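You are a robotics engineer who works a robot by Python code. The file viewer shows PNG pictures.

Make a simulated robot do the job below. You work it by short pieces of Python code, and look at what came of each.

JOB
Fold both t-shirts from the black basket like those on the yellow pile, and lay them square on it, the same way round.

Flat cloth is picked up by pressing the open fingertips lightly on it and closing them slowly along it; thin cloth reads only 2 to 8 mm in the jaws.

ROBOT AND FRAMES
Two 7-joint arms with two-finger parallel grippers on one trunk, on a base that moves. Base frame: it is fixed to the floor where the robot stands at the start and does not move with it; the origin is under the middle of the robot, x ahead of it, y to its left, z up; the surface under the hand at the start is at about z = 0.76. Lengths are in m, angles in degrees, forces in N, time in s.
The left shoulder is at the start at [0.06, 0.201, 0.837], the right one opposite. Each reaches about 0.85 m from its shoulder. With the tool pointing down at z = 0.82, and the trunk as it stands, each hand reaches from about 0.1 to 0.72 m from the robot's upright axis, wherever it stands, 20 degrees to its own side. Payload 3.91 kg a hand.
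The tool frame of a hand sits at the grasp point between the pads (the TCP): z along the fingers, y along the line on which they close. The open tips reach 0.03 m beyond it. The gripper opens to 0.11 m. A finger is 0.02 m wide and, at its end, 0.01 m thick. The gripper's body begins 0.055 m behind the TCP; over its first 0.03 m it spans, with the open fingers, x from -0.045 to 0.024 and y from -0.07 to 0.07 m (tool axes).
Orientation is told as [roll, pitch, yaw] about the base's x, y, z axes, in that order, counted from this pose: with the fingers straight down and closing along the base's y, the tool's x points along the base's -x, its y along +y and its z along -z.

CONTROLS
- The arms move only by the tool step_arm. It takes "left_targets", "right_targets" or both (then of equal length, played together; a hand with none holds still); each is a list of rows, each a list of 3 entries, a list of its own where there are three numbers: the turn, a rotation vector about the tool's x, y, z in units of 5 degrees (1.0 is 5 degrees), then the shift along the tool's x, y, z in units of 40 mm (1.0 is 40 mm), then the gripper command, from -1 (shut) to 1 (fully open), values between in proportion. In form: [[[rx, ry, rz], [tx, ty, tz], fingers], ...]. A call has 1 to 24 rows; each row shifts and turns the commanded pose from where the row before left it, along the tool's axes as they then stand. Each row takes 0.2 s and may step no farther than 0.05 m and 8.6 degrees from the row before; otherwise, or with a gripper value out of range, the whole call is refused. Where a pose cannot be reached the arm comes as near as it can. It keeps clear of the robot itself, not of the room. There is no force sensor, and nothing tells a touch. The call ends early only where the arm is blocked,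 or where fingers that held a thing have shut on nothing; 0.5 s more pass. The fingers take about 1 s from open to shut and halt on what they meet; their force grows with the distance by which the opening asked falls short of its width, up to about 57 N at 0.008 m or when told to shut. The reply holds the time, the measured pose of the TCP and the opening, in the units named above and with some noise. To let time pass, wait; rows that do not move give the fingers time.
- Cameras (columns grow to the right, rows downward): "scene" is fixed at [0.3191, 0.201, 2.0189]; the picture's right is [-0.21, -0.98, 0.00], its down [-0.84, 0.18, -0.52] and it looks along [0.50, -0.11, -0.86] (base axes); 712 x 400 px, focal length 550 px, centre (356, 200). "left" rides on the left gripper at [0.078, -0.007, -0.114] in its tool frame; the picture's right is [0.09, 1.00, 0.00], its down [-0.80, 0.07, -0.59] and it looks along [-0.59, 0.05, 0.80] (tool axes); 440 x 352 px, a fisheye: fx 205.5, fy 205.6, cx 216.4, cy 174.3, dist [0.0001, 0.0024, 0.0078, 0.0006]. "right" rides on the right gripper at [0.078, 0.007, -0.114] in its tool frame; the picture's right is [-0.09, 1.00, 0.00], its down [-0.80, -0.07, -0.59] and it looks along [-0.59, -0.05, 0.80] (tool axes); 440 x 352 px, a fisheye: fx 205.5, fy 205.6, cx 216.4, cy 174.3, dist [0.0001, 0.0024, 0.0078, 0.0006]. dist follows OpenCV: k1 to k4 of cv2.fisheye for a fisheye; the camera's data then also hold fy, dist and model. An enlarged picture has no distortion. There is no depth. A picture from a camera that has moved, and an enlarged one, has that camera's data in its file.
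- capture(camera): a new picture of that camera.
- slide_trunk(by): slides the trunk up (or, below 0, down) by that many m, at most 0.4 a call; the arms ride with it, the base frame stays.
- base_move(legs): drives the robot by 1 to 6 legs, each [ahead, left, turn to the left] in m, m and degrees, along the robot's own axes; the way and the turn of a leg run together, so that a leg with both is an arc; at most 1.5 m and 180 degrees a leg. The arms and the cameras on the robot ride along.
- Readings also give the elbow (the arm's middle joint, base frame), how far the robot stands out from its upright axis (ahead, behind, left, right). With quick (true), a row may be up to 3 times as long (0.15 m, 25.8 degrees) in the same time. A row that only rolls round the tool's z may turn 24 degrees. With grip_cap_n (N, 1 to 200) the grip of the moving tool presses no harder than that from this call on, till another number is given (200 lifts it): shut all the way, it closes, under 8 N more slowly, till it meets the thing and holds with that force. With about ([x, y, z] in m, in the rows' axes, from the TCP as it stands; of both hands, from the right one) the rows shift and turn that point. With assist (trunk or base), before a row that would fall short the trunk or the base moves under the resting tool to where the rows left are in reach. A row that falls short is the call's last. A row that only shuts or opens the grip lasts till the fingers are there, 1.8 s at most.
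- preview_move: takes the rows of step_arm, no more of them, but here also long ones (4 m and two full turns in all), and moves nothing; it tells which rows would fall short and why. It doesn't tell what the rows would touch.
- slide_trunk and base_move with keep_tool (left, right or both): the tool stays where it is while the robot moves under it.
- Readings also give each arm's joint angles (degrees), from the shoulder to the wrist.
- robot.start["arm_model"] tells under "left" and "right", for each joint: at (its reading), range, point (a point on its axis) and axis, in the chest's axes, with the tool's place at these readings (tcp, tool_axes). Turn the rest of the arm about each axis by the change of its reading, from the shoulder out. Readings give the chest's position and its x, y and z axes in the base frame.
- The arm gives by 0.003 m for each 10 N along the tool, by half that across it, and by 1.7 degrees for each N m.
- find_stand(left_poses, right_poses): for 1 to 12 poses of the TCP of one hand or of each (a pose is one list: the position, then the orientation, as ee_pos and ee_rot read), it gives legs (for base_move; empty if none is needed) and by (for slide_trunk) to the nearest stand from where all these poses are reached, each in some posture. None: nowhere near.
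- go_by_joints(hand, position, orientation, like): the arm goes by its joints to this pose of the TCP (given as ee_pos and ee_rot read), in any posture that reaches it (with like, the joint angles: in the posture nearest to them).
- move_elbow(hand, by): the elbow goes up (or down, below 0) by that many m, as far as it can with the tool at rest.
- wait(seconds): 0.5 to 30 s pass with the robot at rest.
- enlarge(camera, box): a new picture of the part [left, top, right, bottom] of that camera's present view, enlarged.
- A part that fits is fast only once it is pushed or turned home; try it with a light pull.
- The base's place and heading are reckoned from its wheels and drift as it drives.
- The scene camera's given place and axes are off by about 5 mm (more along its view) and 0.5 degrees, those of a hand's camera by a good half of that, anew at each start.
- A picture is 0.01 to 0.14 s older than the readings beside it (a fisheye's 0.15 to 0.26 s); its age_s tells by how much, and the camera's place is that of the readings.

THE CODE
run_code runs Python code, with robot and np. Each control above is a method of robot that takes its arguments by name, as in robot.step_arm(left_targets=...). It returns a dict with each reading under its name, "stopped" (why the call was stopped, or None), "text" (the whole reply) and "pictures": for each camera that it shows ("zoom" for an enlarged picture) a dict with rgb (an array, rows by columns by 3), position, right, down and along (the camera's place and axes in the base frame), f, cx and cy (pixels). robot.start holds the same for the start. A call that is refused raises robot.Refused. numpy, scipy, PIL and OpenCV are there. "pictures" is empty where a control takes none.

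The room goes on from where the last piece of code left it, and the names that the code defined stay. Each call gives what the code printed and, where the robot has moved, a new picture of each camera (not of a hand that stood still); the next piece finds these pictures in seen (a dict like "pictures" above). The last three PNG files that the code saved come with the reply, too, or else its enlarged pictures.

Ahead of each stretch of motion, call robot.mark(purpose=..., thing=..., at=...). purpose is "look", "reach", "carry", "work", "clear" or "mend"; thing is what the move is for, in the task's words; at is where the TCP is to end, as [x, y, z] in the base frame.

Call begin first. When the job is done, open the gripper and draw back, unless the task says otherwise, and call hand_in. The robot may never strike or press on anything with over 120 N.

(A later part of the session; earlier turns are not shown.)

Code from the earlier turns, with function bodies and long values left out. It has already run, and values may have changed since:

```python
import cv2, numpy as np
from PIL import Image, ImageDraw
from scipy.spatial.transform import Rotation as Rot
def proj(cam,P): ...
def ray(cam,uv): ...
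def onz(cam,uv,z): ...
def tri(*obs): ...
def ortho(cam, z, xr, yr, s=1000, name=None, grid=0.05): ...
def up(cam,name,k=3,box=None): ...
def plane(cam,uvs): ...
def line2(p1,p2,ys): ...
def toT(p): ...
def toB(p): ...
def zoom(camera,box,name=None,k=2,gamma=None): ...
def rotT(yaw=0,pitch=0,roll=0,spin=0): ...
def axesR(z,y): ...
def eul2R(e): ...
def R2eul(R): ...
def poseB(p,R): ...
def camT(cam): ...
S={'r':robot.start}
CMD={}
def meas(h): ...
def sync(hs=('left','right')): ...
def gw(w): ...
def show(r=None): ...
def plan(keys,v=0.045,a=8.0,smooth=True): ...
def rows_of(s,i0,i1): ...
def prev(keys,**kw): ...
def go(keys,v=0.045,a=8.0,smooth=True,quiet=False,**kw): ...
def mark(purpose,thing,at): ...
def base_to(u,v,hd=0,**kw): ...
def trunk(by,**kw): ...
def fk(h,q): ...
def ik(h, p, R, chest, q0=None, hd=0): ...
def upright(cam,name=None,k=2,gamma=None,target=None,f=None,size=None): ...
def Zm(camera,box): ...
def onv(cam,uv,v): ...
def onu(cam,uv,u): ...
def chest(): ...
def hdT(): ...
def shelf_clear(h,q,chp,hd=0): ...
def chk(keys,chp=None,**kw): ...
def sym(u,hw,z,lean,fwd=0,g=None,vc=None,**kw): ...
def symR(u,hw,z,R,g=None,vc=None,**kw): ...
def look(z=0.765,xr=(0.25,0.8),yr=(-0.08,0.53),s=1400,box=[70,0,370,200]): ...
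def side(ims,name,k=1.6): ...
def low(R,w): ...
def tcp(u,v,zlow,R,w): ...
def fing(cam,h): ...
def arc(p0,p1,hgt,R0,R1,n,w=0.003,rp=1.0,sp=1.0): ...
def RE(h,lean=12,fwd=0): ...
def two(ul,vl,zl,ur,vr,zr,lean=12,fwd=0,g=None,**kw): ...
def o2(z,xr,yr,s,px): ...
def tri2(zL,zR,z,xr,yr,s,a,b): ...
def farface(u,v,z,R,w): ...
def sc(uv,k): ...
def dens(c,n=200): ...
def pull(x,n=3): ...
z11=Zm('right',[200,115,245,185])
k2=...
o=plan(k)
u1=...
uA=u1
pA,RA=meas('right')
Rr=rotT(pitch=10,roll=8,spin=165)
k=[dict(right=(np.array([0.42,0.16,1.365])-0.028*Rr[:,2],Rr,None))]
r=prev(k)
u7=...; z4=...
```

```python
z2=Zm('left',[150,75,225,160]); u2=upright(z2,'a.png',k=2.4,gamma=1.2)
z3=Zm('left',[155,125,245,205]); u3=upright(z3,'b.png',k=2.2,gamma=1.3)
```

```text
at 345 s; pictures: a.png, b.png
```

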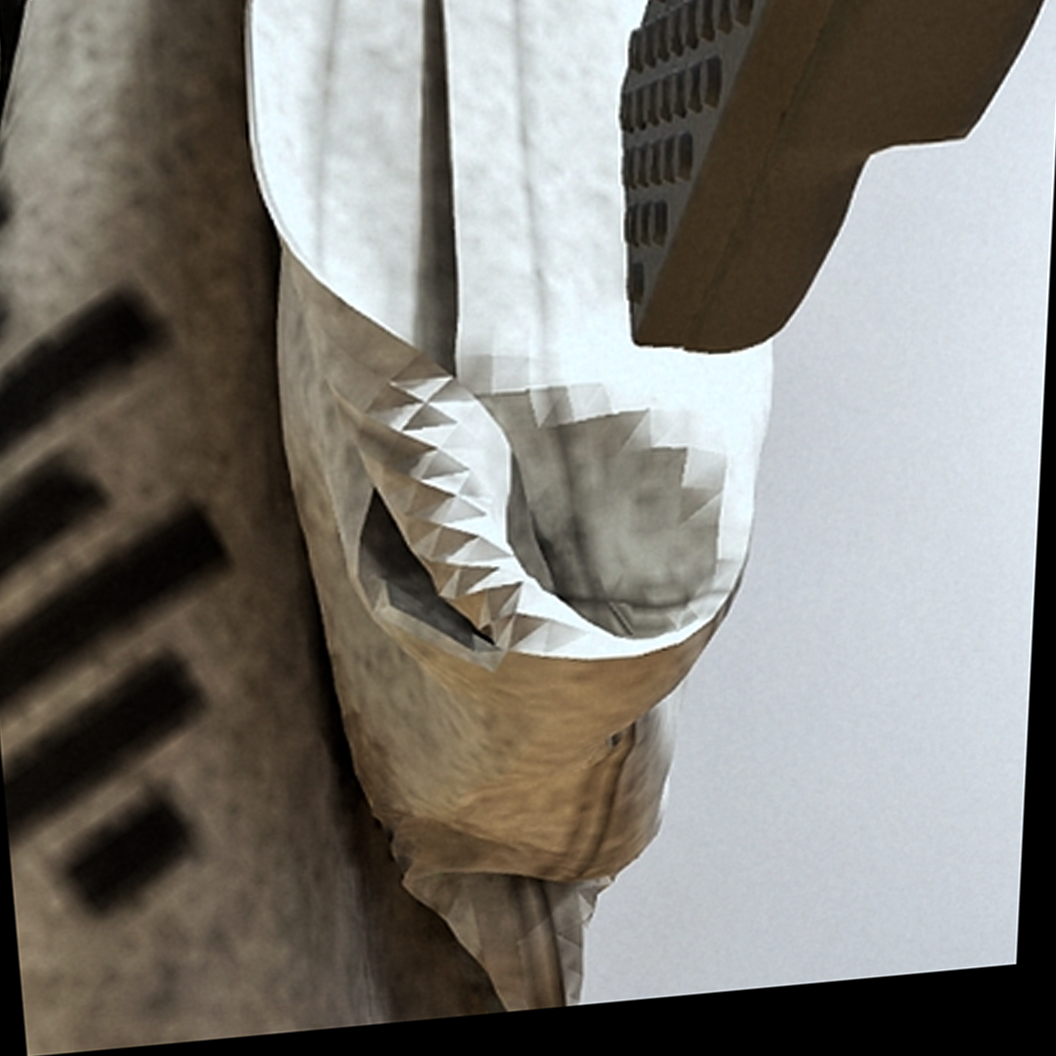

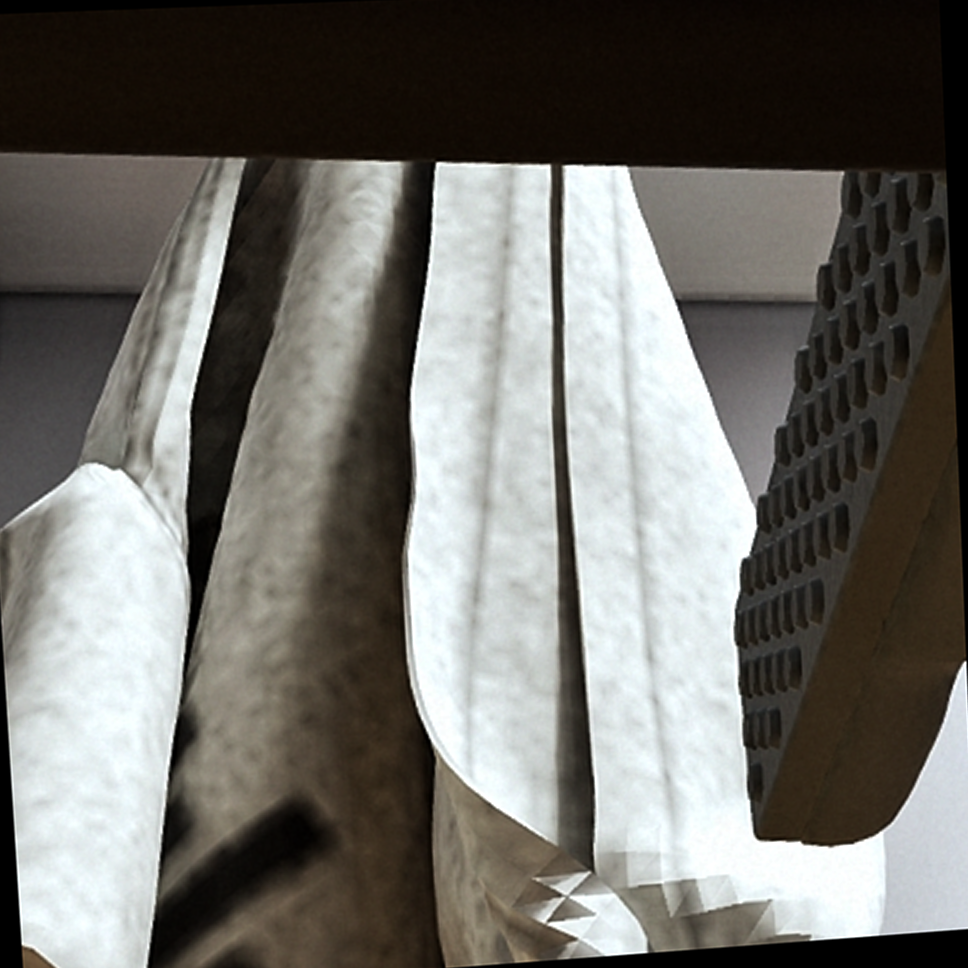

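```python
pB,RB=meas('right')
def rotcam(cam,pA,RA,pB,RB):
    a=np.arctan2(RB[1,1],RB[0,1])-np.arctan2(RA[1,1],RA[0,1]); M=Rot.from_euler('z',a).as_matrix()
    c=dict(cam); c['position']=M@(cam['position']-pA-0.028*RA[:,2])+pB+0.028*RB[:,2]
    for k in('right','down','along'): c[k]=M@cam[k]
    return c,M
uAr,M=rotcam(uA,pA,RA,pB,RB)
kink=M@(np.array([0.4818,0.2182,1.1795])-pA-0.028*RA[:,2])+pB+0.028*RB[:,2]; print(kink,proj(u2,kink))
print('armpit',tri((uAr,(682,560)),(u7,(640,612))))
print('kink2',tri((camT(z4),(390/2.2,708/2.2)),(u2,(510,450))))
print('seam end',tri((uAr,(355,278)),(u2,(555,595))))
print('stitch x seam',tri((uAr,(424,322)),(u2,(598,600))))
im=Image.fromarray(uA['rgb']).crop((300,130,720,450)).resize((1260,960),Image.BICUBIC); im=Image.fromarray((255*(np.array(im)/255.)**0.6).astype(np.uint8)); im.save('a.png')
z5=Zm('left',[165,92,205,132]); u5=upright(z5,'b.png',k=2.3,gamma=1.5)
```

```text
[0.3792 0.2332 1.1813] [499.7836 250.2148]
armpit (array([0.3683, 0.1046, 1.0398]), [0.006274094440106571, 0.006274094440106375])
kink2 (array([0.3887, 0.2428, 1.149 ]), [0.010041359961610053, 0.010041359961609918])
seam end (array([0.3697, 0.2362, 1.1456]), [0.012206372920342599, 0.012206372920342427])
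stitch x seam (array([0.3622, 0.2122, 1.1385]), [0.002584551636769135, 0.002584551636769045])
at 345 s; pictures: a.png, b.png
```

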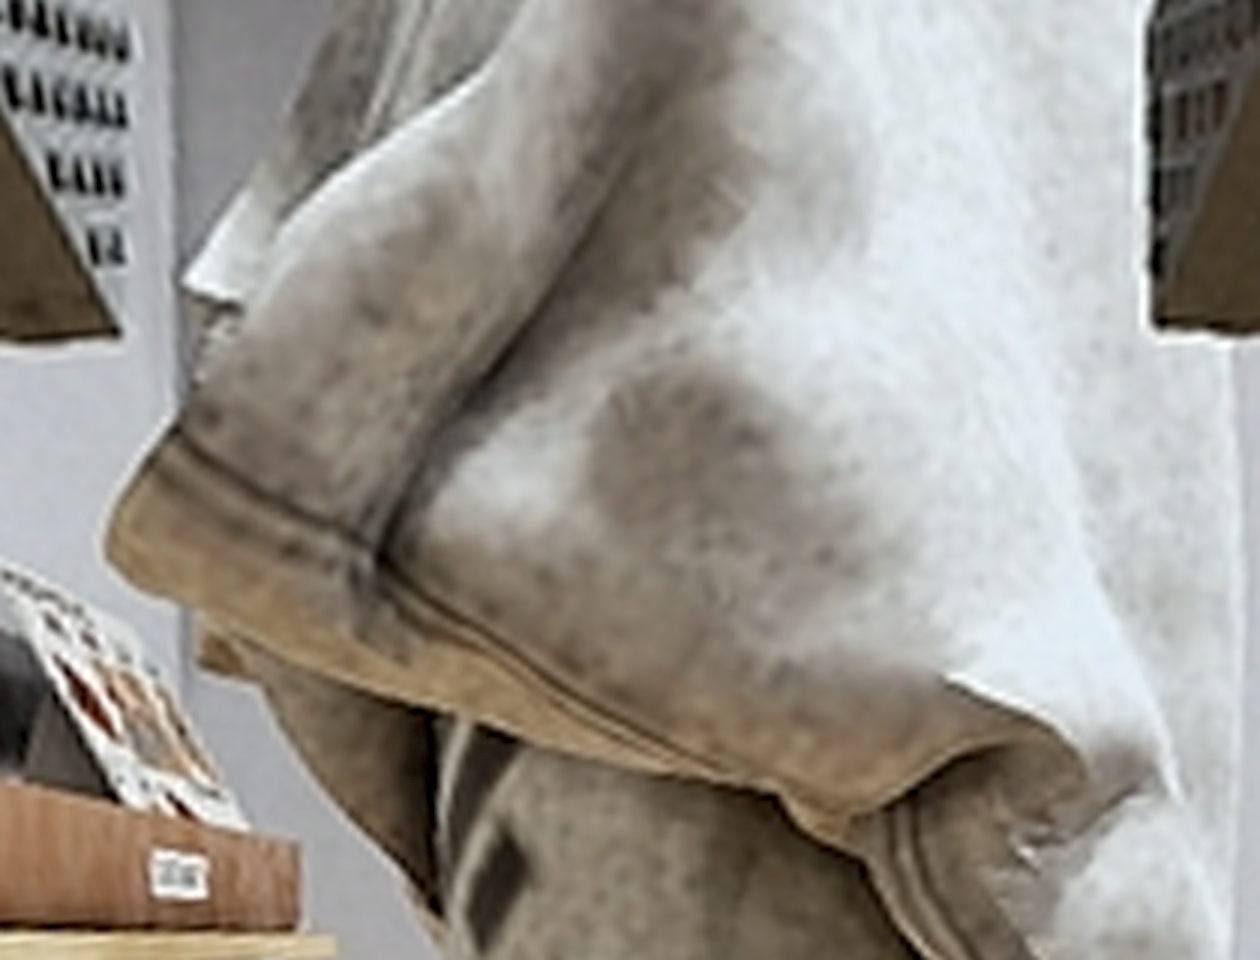

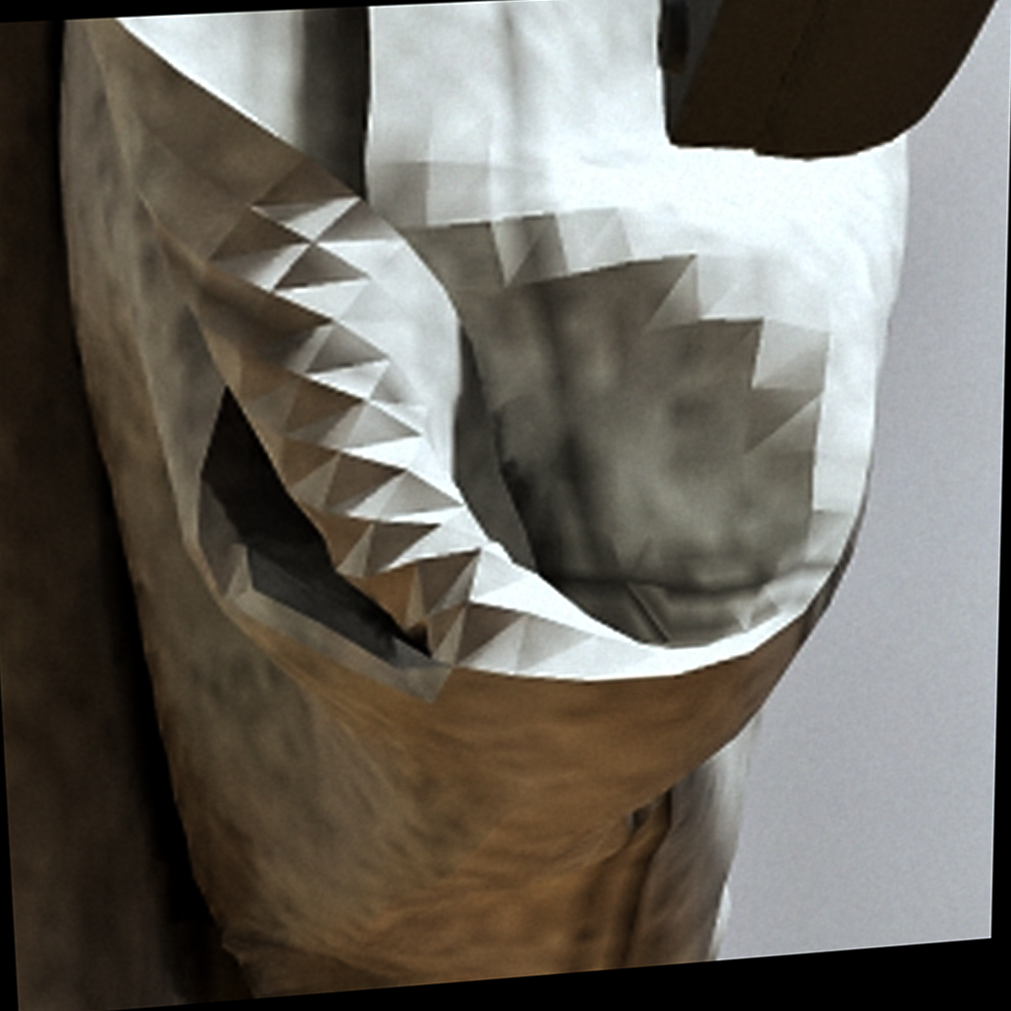

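```python
print('seam end',tri((uAr,(360,273)),(u5,(835,565))))
print('bottom',tri((uAr,(337,314)),(u5,(640,675))))
print('stitch x seam',tri((uAr,(424,314)),(u5,(610,578))))
print('dent',tri((uAr,(368,347)),(u5,(430,700))))
print('kink',tri((uAr,(362,224)),(u5,(355,198))))
```

```text
seam end (array([0.3459, 0.235 , 1.1449]), [0.01029673572178102, 0.010296735721780977])
bottom (array([0.3637, 0.2437, 1.1341]), [0.009225401589628722, 0.009225401589628448])
stitch x seam (array([0.3619, 0.212 , 1.1401]), [0.003908717368350038, 0.003908717368349842])
dent (array([0.3795, 0.2326, 1.1285]), [0.004645470104555476, 0.004645470104555208])
kink (array([0.3838, 0.2326, 1.1726]), [0.009039837855745844, 0.009039837855746052])
at 345 s; pictures: none, as the robot has not moved
```

```python
k=[dict(left=([0.335,0.335,1.152],rotT(yaw=-72,pitch=80),gw(0.062)))]
k2=k+[dict(left=([0.36,0.24,1.145],rotT(yaw=-68,pitch=80),gw(0.06)))]
r=prev(k2); chk(k2)
if 'every row' in r['text']:
    mark('reach','white t-shirt hem corner',[0.36,0.24,1.145]); go(k)
    z9=Zm('left',[170,70,270,170]); u9=upright(z9,'a.png',k=2.4,gamma=1.3)
```

```text
6 rows: every row is in reach
left rows 6 shelf clear 0.27 ik err 0 0 q end [ -27.   16.  -24.  142.  106.   59. -161.] elb/wrist [[0.16, 0.5, 1.46], [0.28, 0.43, 1.18]]
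t 346.2 stopped None base [0.0153 0.2306] 10.1 chest z 1.1371
  left [0.3369 0.3349 1.1511] z [ 0.3  -0.94 -0.18] y [0.95 0.31 0.  ] w 0.0629 err [ 0.0019 -0.0001 -0.0009] 0.2 elb [0.11 0.54 1.46] q [-12.6, 6.5, -34.8, 139.5, 73.5, 70.2, -149.6]
  right [0.4145 0.1558 1.3921] z [ 0.17  0.14 -0.97] y [-0.23 -0.96 -0.18] w 0.004 err [-0.0007 -0.0003 -0.0002] 0.1 elb [ 0.14 -0.03  1.47] q [-45.7, 15.2, -8.7, 62.5, -13.4, 101.2, -133.0]
at 346 s; pictures: scene, left, a.png
```

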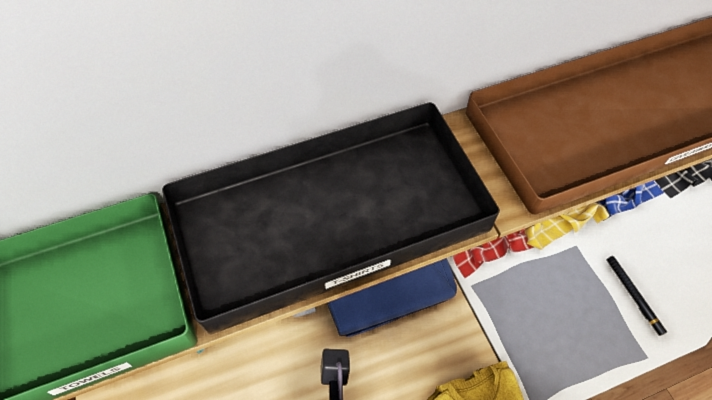

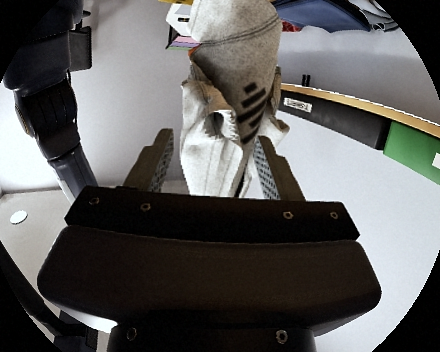

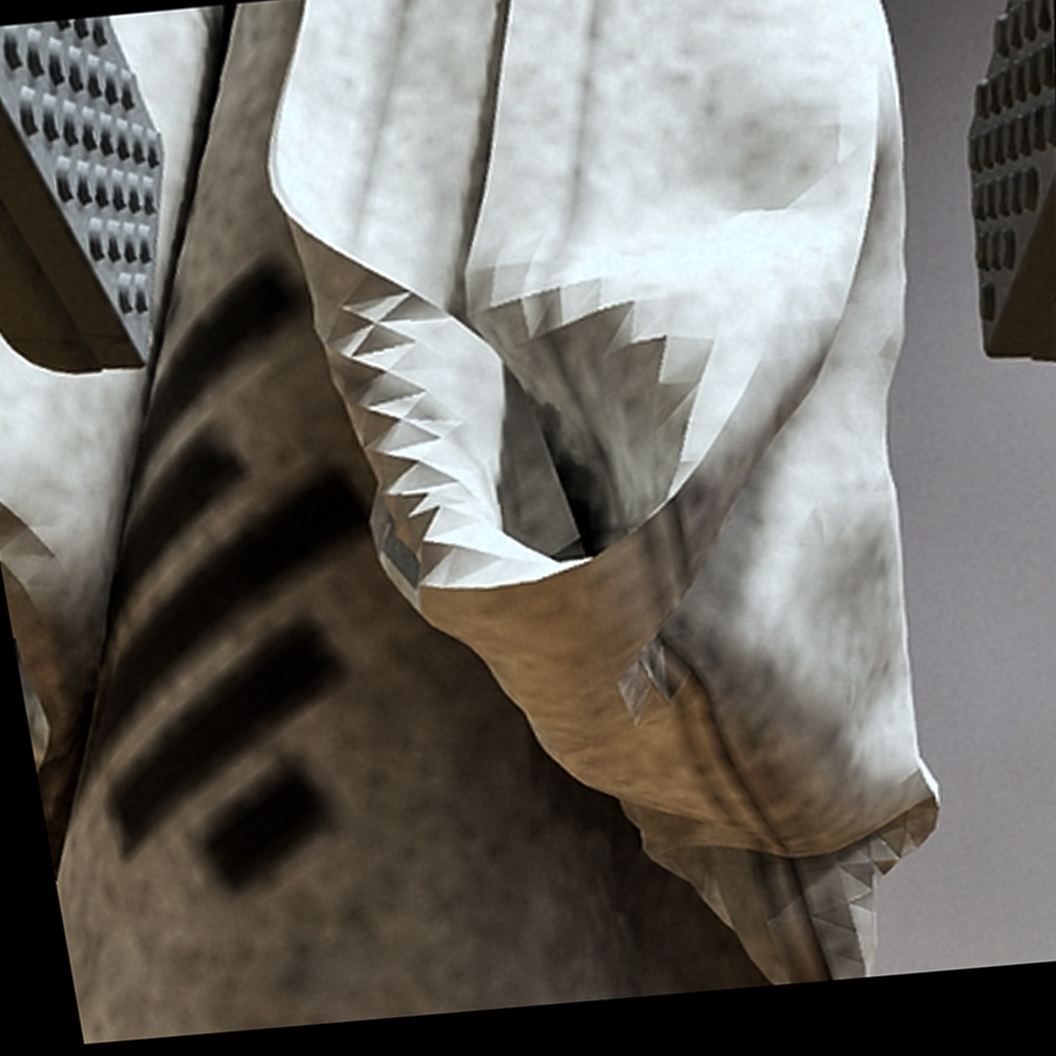

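```python
z10=Zm('left',[200,100,242,145]); u10=upright(z10,'a.png',k=2.4,gamma=0.6)
z11=Zm('left',[170,120,270,205]); u11=upright(z11,'b.png',k=2.2,gamma=1.6)
for nm,a,b in[('rim seam',(715,608),(665,505)),('rim left',(500,652),(421,588)),('facet top',(447,376),(410,293)),('facet L',(390,382),(345,310)),('front edge kink',(278,235),(288,212)),('front edge in',(510,450),(500,368)),('seam dimple',(615,740),(650,655)),('shadow pt',(686,447),(665,337)),('back edge',(457,370),(467,275))]:
    print(nm,tri((u2,a),(u9,b)))
```

```text
rim seam (array([0.3529, 0.2485, 1.1317]), [0.0010860502215363744, 0.0010860502215363653])
rim left (array([0.3809, 0.249 , 1.1249]), [0.0003226649011529541, 0.0003226649011532126])
facet top (array([0.3869, 0.2393, 1.1622]), [1.485292979264352e-05, 1.4852929792886943e-05])
facet L (array([0.3946, 0.241 , 1.1606]), [0.00017270216477667974, 0.00017270216477681605])
front edge kink (array([0.4097, 0.2273, 1.1814]), [0.002557409361862046, 0.0025574093618618184])
front edge in (array([0.3778, 0.2332, 1.1536]), [4.939486698810873e-05, 4.9394866988176254e-05])
seam dimple (array([0.3621, 0.2251, 1.1173]), [0.0021659981694224085, 0.0021659981694221835])
shadow pt (array([0.355 , 0.2405, 1.1533]), [0.00017178651300491708, 0.0001717865130048238])
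back edge (array([0.3844, 0.2281, 1.1664]), [0.000869463352219435, 0.0008694633522193149])
at 347 s; pictures: a.png, b.png
```

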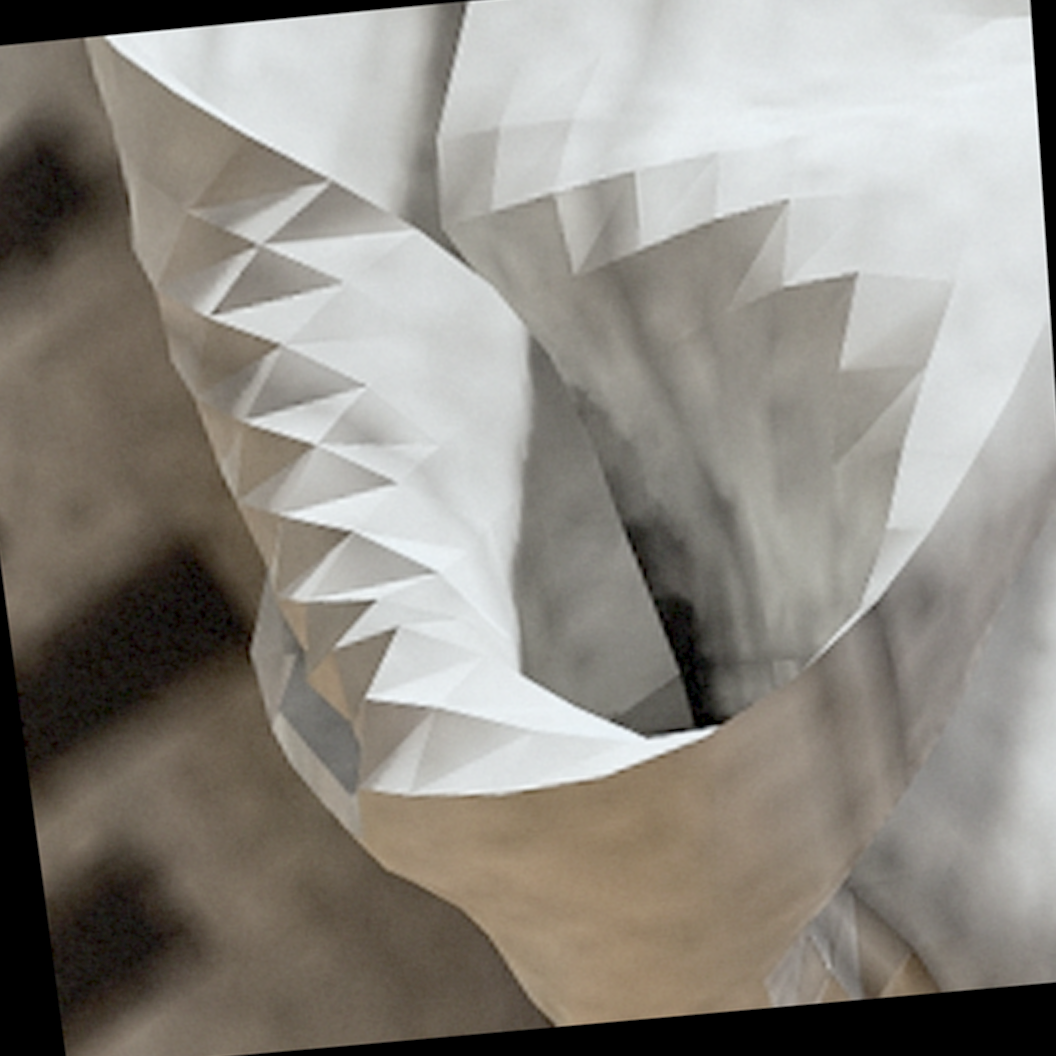

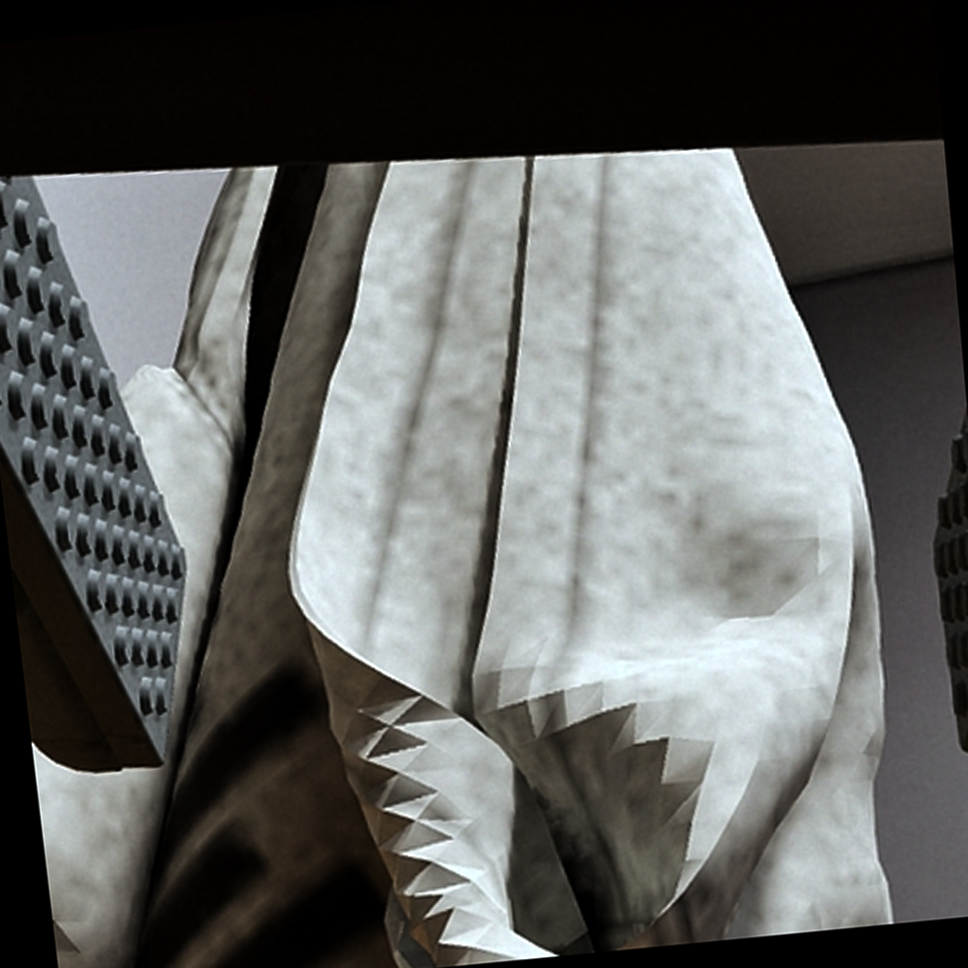

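```python
def curve3(cA,A,cB,B):
    dB=dens(np.array(B,float)); out=[]
    for a in A:
        b=min(dB,key=lambda b:tri((cA,a),(cB,b))[1][0]); p,e=tri((cA,a),(cB,b)); out.append(p); print('  ',a,b.round(),p,round(e[0],4))
    return out
print('front edge'); curve3(u2,[(247,20),(250,120),(265,205),(300,262),(360,310),(420,350),(470,392),(510,450)],u9,[(302,0),(285,80),(270,170),(288,212),(350,258),(420,300),(465,325),(500,368),(540,440)])
print('front stitch'); curve3(u2,[(333,50),(326,150),(320,260)],u9,[(405,0),(385,120),(365,240)])
print('back edge'); curve3(u2,[(445,30),(452,150),(458,270),(456,360)],u9,[(510,0),(497,110),(482,210),(467,275),(470,310)])
print('sleeve',tri((camT(z4),(365/2.2,500/2.2)),(u7,(380,330))))
```

```text
front edge
   (247, 20) [302.   0.] [0.4146 0.2151 1.2166] 0.0026
   (250, 120) [289.  61.] [0.4134 0.2211 1.2023] 0.0
   (265, 205) [275. 143.] [0.4112 0.2288 1.1878] 0.0
   (300, 262) [280. 194.] [0.4065 0.2357 1.178 ] 0.0
   (360, 310) [318. 234.] [0.3986 0.2405 1.1704] 0.0
   (420, 350) [365. 267.] [0.3909 0.2435 1.1646] 0.0
   (470, 392) [434. 308.] [0.3839 0.2393 1.1601] 0.0
   (510, 450) [500. 368.] [0.3778 0.2333 1.1536] 0.0001
front stitch
   (333, 50) [405.   0.] [0.4017 0.2089 1.216 ] 0.0015
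   (326, 150) [392.  81.] [0.4023 0.2121 1.2012] 0.0
   (320, 260) [372. 195.] [0.4031 0.216  1.1837] 0.0
back edge
   (445, 30) [510.   0.] [0.3858 0.2089 1.2167] 0.0045
   (452, 150) [503.  56.] [0.3843 0.2159 1.2007] 0.0
   (458, 270) [486. 181.] [0.3839 0.2226 1.1811] 0.0
   (456, 360) [467. 279.] [0.3846 0.2272 1.1671] 0.0
sleeve (array([0.4726, 0.222 , 1.1497]), [0.00021841310193939956, 0.0002184131019393926])
at 347 s; pictures: none, as the robot has not moved
```

```python
p,Rm_=meas('left')
for s in(1,-1):
    q=p+Rm_@np.array([0.009,s*0.0314,0.03]); print(q,proj(u9,q))
W=0.10
def hook(tip,yaw,pitch,g=None,**kw):
    R_=rotT(yaw=yaw,pitch=pitch); return dict(left=(np.array(tip)-R_@np.array([0,W/2+0.005,0.028]),R_,g),**kw)
Rh=rotT(yaw=-108,pitch=48); cup=np.array([0.395,0.227,1.173])
k=[hook(cup-0.03*Rh[:,2],-108,48,gw(W))]
k2=k+[hook(cup+0.018*Rh[:,2],-108,48),hook([0.39,0.212,1.09],-108,62)]
r=prev(k2); chk(k2)
o=plan(k)
for pp,RR,g in zip(*o['left']):
    w=(g+1)*0.055; print(pp+RR@np.array([0,w/2+.005,.03]),pp+RR@np.array([0,-w/2-.005,.03]))
```

```text
[0.3754 0.3181 1.137 ] [131.8825 325.3145]
[0.3157 0.2987 1.1369] [933.8219 315.4767]
10 rows: every row is in reach
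left rows 10 shelf clear 0.29 ik err 0 0 q end [ -19.   26.  -17.  119.   52.   68. -137.] elb/wrist [[0.21, 0.49, 1.44], [0.4, 0.42, 1.2]]
[0.3784 0.318  1.1468] [0.3099 0.2958 1.1468]
[0.383  0.3066 1.1551] [0.3065 0.2902 1.1531]
[0.3875 0.2949 1.1631] [0.3033 0.286  1.1597]
[0.3915 0.283  1.1708] [0.3006 0.283  1.1667]
[0.3953 0.271  1.1782] [0.2986 0.2813 1.1743]
[0.3986 0.2589 1.1852] [0.2972 0.2806 1.1826]
[0.4014 0.2468 1.1917] [0.2968 0.2808 1.1917]
at 347 s; pictures: scene
```

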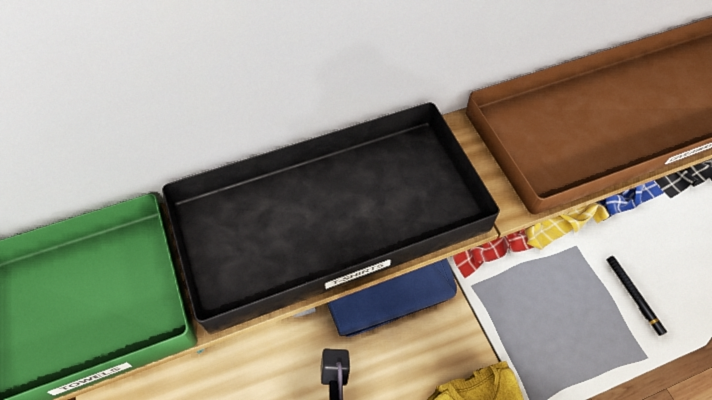

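```python
cup=np.array([0.397,0.228,1.175])
k=[hook(cup-0.028*Rh[:,2],-108,48,gw(W))]
mark('mend','white t-shirt hem corner',k[0]['left'][0]); go(k,v=0.03)
z10=Zm('left',[215,75,335,195]); u10=upright(z10,'a.png',k=2.4,gamma=1.3)
for nm,q in[('lip',[0.3909,0.2435,1.1646]),('edge',[0.4112,0.2288,1.1878]),('back edge',[0.3839,0.2226,1.1811]),('cup',cup)]: print(nm,proj(u10,q))
p,Rm_=meas('left'); print(proj(u10,p+Rm_@np.array([0.01,W/2,0.03])))
```

```text
t 348.7 stopped None base [0.0153 0.2306] 10.1 chest z 1.1371
  left [0.3591 0.2844 1.2118] z [-0.23 -0.7  -0.67] y [ 0.95 -0.31  0.  ] w 0.1002 err [ 0.0016 -0.0002 -0.0007] 0.4 elb [0.13 0.51 1.46] q [-30.9, 9.8, -20.6, 106.0, 32.0, 76.7, -106.1]
  right [0.414  0.1556 1.3923] z [ 0.17  0.14 -0.97] y [-0.23 -0.96 -0.18] w 0.004 err [-0.0012 -0.0005 -0.    ] 0.2 elb [ 0.14 -0.03  1.47] q [-45.8, 15.1, -8.6, 62.6, -13.4, 101.2, -132.9]
lip [670.7342 566.5015]
edge [503.1896 334.2103]
back edge [730.7199 380.3994]
cup [621.4434 438.7094]
[570.4255 423.6963]
at 349 s; pictures: scene, left, a.png
```

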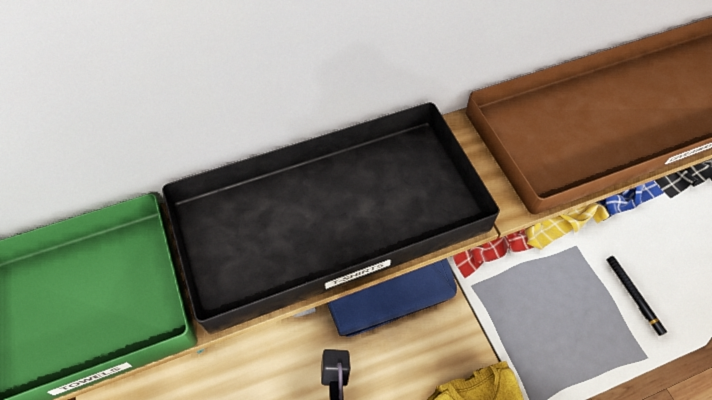

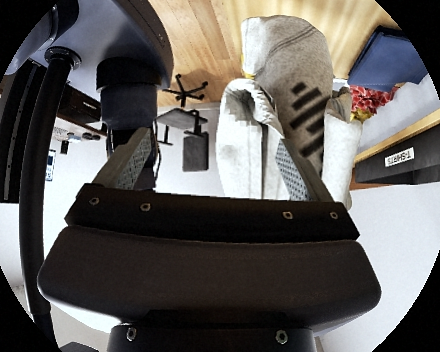

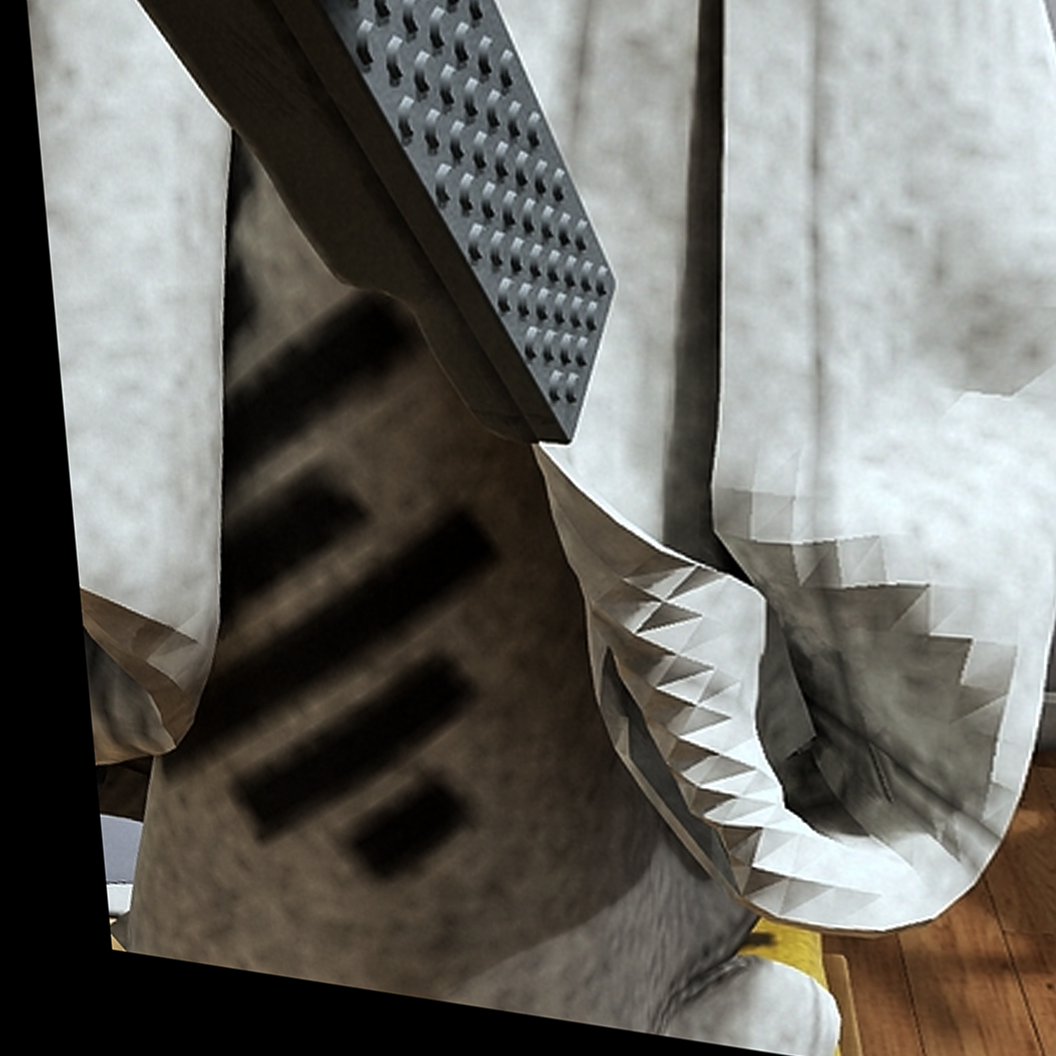

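```python
c2_=cup+np.array([-0.002,0,0.002])
k=[hook(c2_+0.012*Rh[:,2],-108,48,v=0.015),hook([0.390,0.217,1.138],-108,50,v=0.012)]
go(k)
z10=Zm('left',[215,75,335,195]); u10=upright(z10,'a.png',k=2.4,gamma=1.3)
```

```text
t 350.8 stopped None base [0.0153 0.2306] 10.1 chest z 1.1376
  left [0.3456 0.2544 1.1549] z [-0.23 -0.73 -0.65] y [ 0.95 -0.31  0.  ] w 0.1002 err [ 0.0013  0.     -0.0011] 0.4 elb [0.15 0.5  1.46] q [-32.4, 15.0, -21.9, 114.7, 38.9, 66.7, -115.5]
  right [0.4144 0.1554 1.3922] z [ 0.17  0.14 -0.97] y [-0.23 -0.96 -0.18] w 0.004 err [-0.0008 -0.0007 -0.0001] 0.1 elb [ 0.14 -0.03  1.47] q [-45.8, 15.1, -8.6, 62.8, -13.4, 101.1, -132.9]
at 351 s; pictures: scene, left, a.png
```

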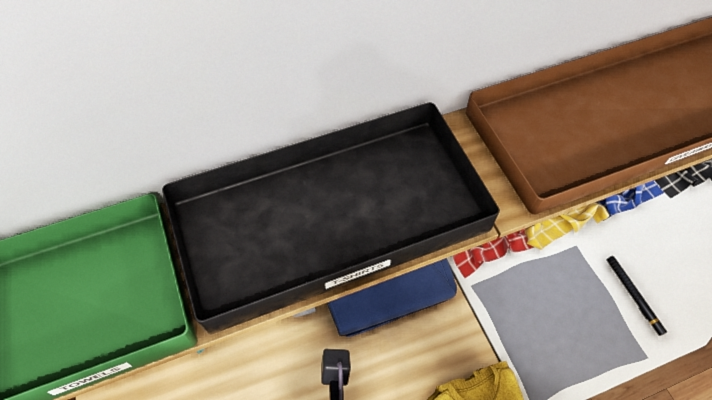

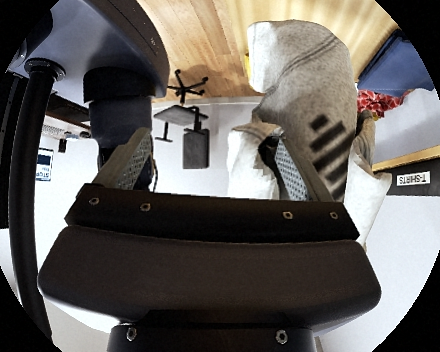

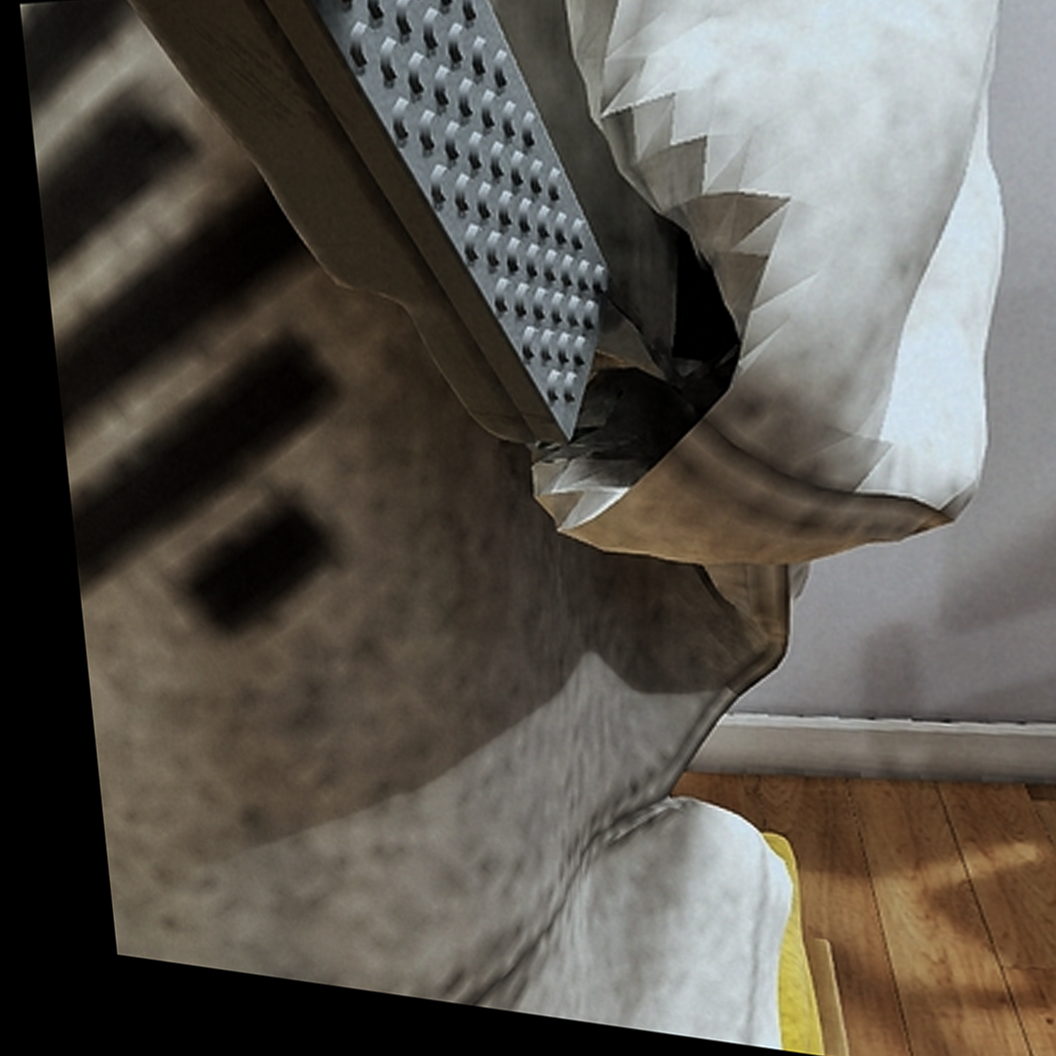

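```python
Rb=rotT(yaw=-118,pitch=72); edge=np.array([0.414,0.226,1.196])
p0=CMD['left'][0]
k=[dict(left=(p0+np.array([0.012,0.045,0.02]),None,gw(0.09)),n=2),dict(left=(edge-0.05*Rb[:,2],Rb,gw(0.024)))]
r=prev(k)
o=plan(k)
for pp,RR,g in zip(*o['left']):
    w=(g+1)*0.055; print(pp+RR@np.array([0,w/2+.005,.03]),pp+RR@np.array([0,-w/2-.005,.03]))
if 'every row' in r['text']:
    go(k,v=0.025); S['r']=robot.wait(seconds=0.6)
    z10=Zm('left',[160,70,280,190]); u10=upright(z10,'a.png',k=2.4,gamma=1.3)
    for nm,q in[('lip',[0.3909,0.2435,1.1646]),('edge',[0.4112,0.2288,1.1878]),('edge2',[0.4134,0.2211,1.2023]),('back edge',[0.3839,0.2226,1.1811]),('stitch',[0.4031,0.216,1.1837])]: print(nm,proj(u10,q))
    p,Rm_=meas('left'); print([proj(u10,p+Rm_@np.array([0.01,s*0.012,0.03])) for s in(1,-1)])
```

```text
6 rows: every row is in reach
[0.3895 0.2155 1.1367] [0.2849 0.2495 1.1367]
[0.3931 0.2388 1.1467] [0.2933 0.2713 1.1467]
[0.3996 0.256  1.1565] [0.3045 0.2869 1.1565]
[0.4067 0.2538 1.1676] [0.3285 0.283  1.1681]
[0.4168 0.2465 1.1789] [0.3551 0.2727 1.1795]
[0.4272 0.2402 1.1905] [0.3816 0.2619 1.1908]
[0.4379 0.2348 1.2022] [0.4079 0.2508 1.2022]
t 353.3 stopped None base [0.0153 0.2306] 10.1 chest z 1.1376
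  left [0.4378 0.2682 1.2098] z [-0.45 -0.84 -0.31] y [ 0.88 -0.47 -0.  ] w 0.0236 err [ 0.0015  0.0002 -0.0017] 0.2 elb [0.25 0.48 1.42] q [-16.4, 33.4, -17.5, 86.9, 52.2, 98.6, -123.3]
  right [0.4144 0.1553 1.3922] z [ 0.17  0.14 -0.97] y [-0.23 -0.96 -0.18] w 0.004 err [-0.0007 -0.0008 -0.0001] 0.2 elb [ 0.14 -0.03  1.47] q [-45.9, 15.0, -8.6, 62.9, -13.5, 101.1, -132.8]
lip [838.0606 713.2856]
edge [598.851  495.6288]
edge2 [549.4437 372.1999]
back edge [780.5226 566.0593]
stitch [610.1512 542.8656]
[array([419.1452, 440.8912]), array([670.4965, 438.704 ])]
at 354 s; pictures: scene, left, a.png
```

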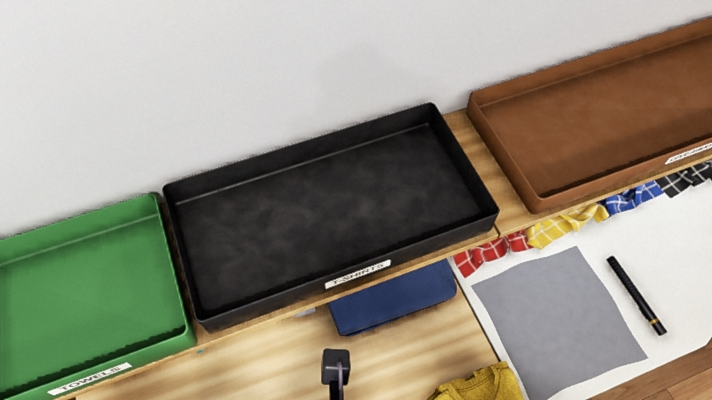

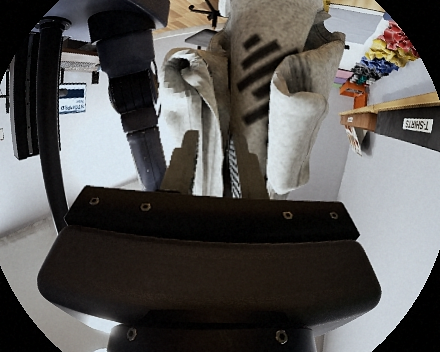

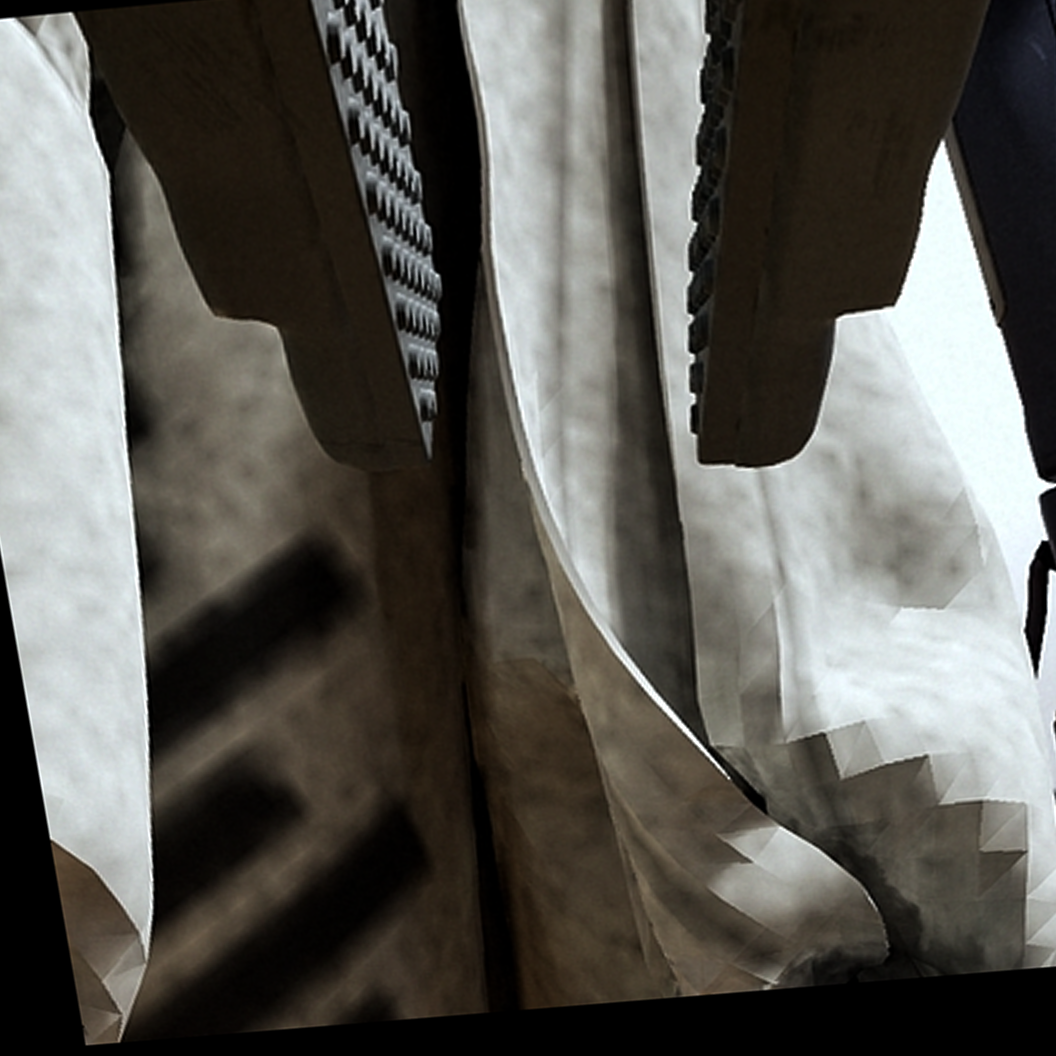

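```python
e=onv(u10,(503-20,370-20),0.221); print(e)
Rb=rotT(yaw=-122,pitch=72)
tip=np.array([e[0],e[1],1.198])+0.016*Rb[:,2]-0.002*Rb[:,1]
k=[dict(left=(tip-0.03*Rb[:,2],Rb,gw(0.022)),n=3)]
go(k)
z10=Zm('left',[160,70,280,190]); u10=upright(z10,'a.png',k=2.4,gamma=1.3)
```

```text
[0.4215 0.221  1.2042]
t 355.8 stopped None base [0.0153 0.2306] 10.1 chest z 1.1376
  left [0.4284 0.2342 1.2009] z [-0.51 -0.81 -0.31] y [ 0.85 -0.53 -0.  ] w 0.0236 err [ 0.0015  0.0009 -0.0014] 0.3 elb [0.26 0.46 1.42] q [-20.1, 36.3, -16.8, 86.8, 53.0, 97.5, -123.9]
  right [0.4144 0.1553 1.3921] z [ 0.17  0.14 -0.97] y [-0.23 -0.96 -0.18] w 0.004 err [-0.0007 -0.0008 -0.0002] 0.1 elb [ 0.14 -0.03  1.47] q [-45.9, 15.0, -8.6, 62.8, -13.5, 101.1, -132.9]
at 356 s; pictures: scene, left, a.png
```

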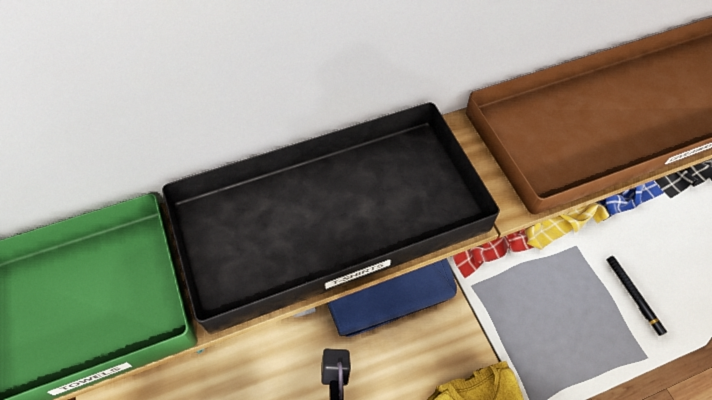

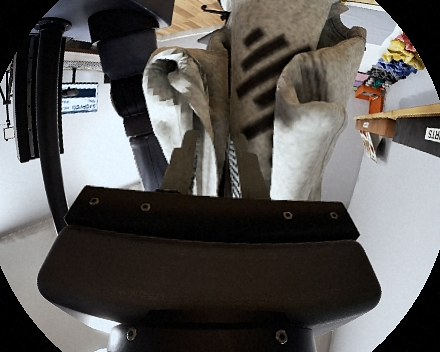

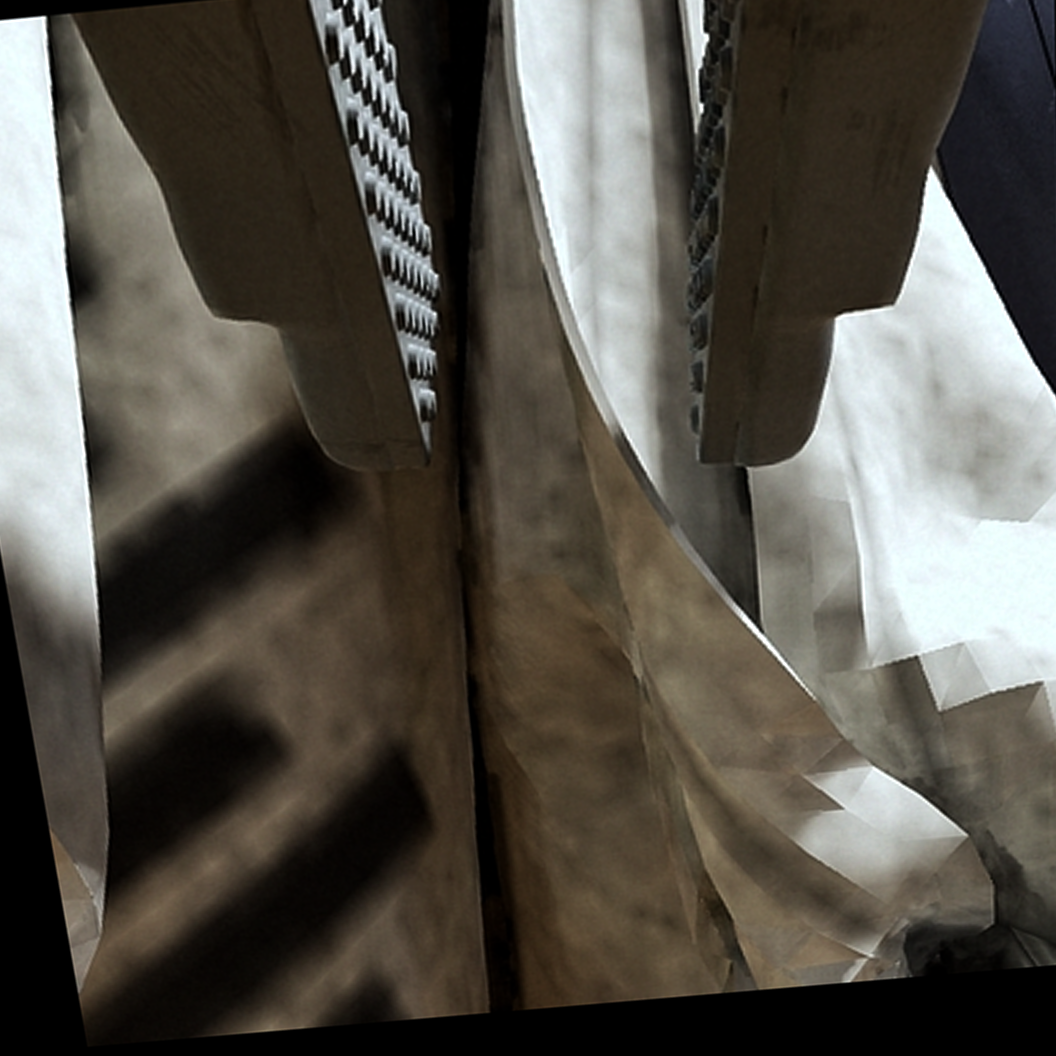

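```python
p0,Rb=CMD['left']
k=[dict(left=(p0+0.002*Rb[:,1],Rb,gw(0.007)),n=3),dict(left=(p0+0.002*Rb[:,1],Rb,gw(0.007)),n=1),dict(left=(p0+0.002*Rb[:,1]+0.011*Rb[:,2],Rb,gw(0.007)),n=2)]
go(k)
z10=Zm('left',[160,70,280,190]); u10=upright(z10,'a.png',k=2.4,gamma=1.0)
z4=zoom('right',[170,90,270,190],'b.png',k=2.2,gamma=1.1)
```

```text
t 357.6 stopped None base [0.0153 0.2306] 10.1 chest z 1.1376
  left [0.4242 0.2238 1.1975] z [-0.5  -0.81 -0.31] y [ 0.85 -0.53  0.  ] w 0.0072 err [ 0.0012  0.0004 -0.0014] 0.1 elb [0.26 0.45 1.42] q [-21.0, 36.4, -16.2, 87.9, 53.3, 95.6, -124.3]
  right [0.4144 0.1552 1.3921] z [ 0.17  0.14 -0.97] y [-0.23 -0.96 -0.18] w 0.004 err [-0.0008 -0.0009 -0.0002] 0.1 elb [ 0.14 -0.03  1.47] q [-45.9, 15.0, -8.6, 62.8, -13.5, 101.1, -132.9]
at 358 s; pictures: scene, left, a.png, b.png
```

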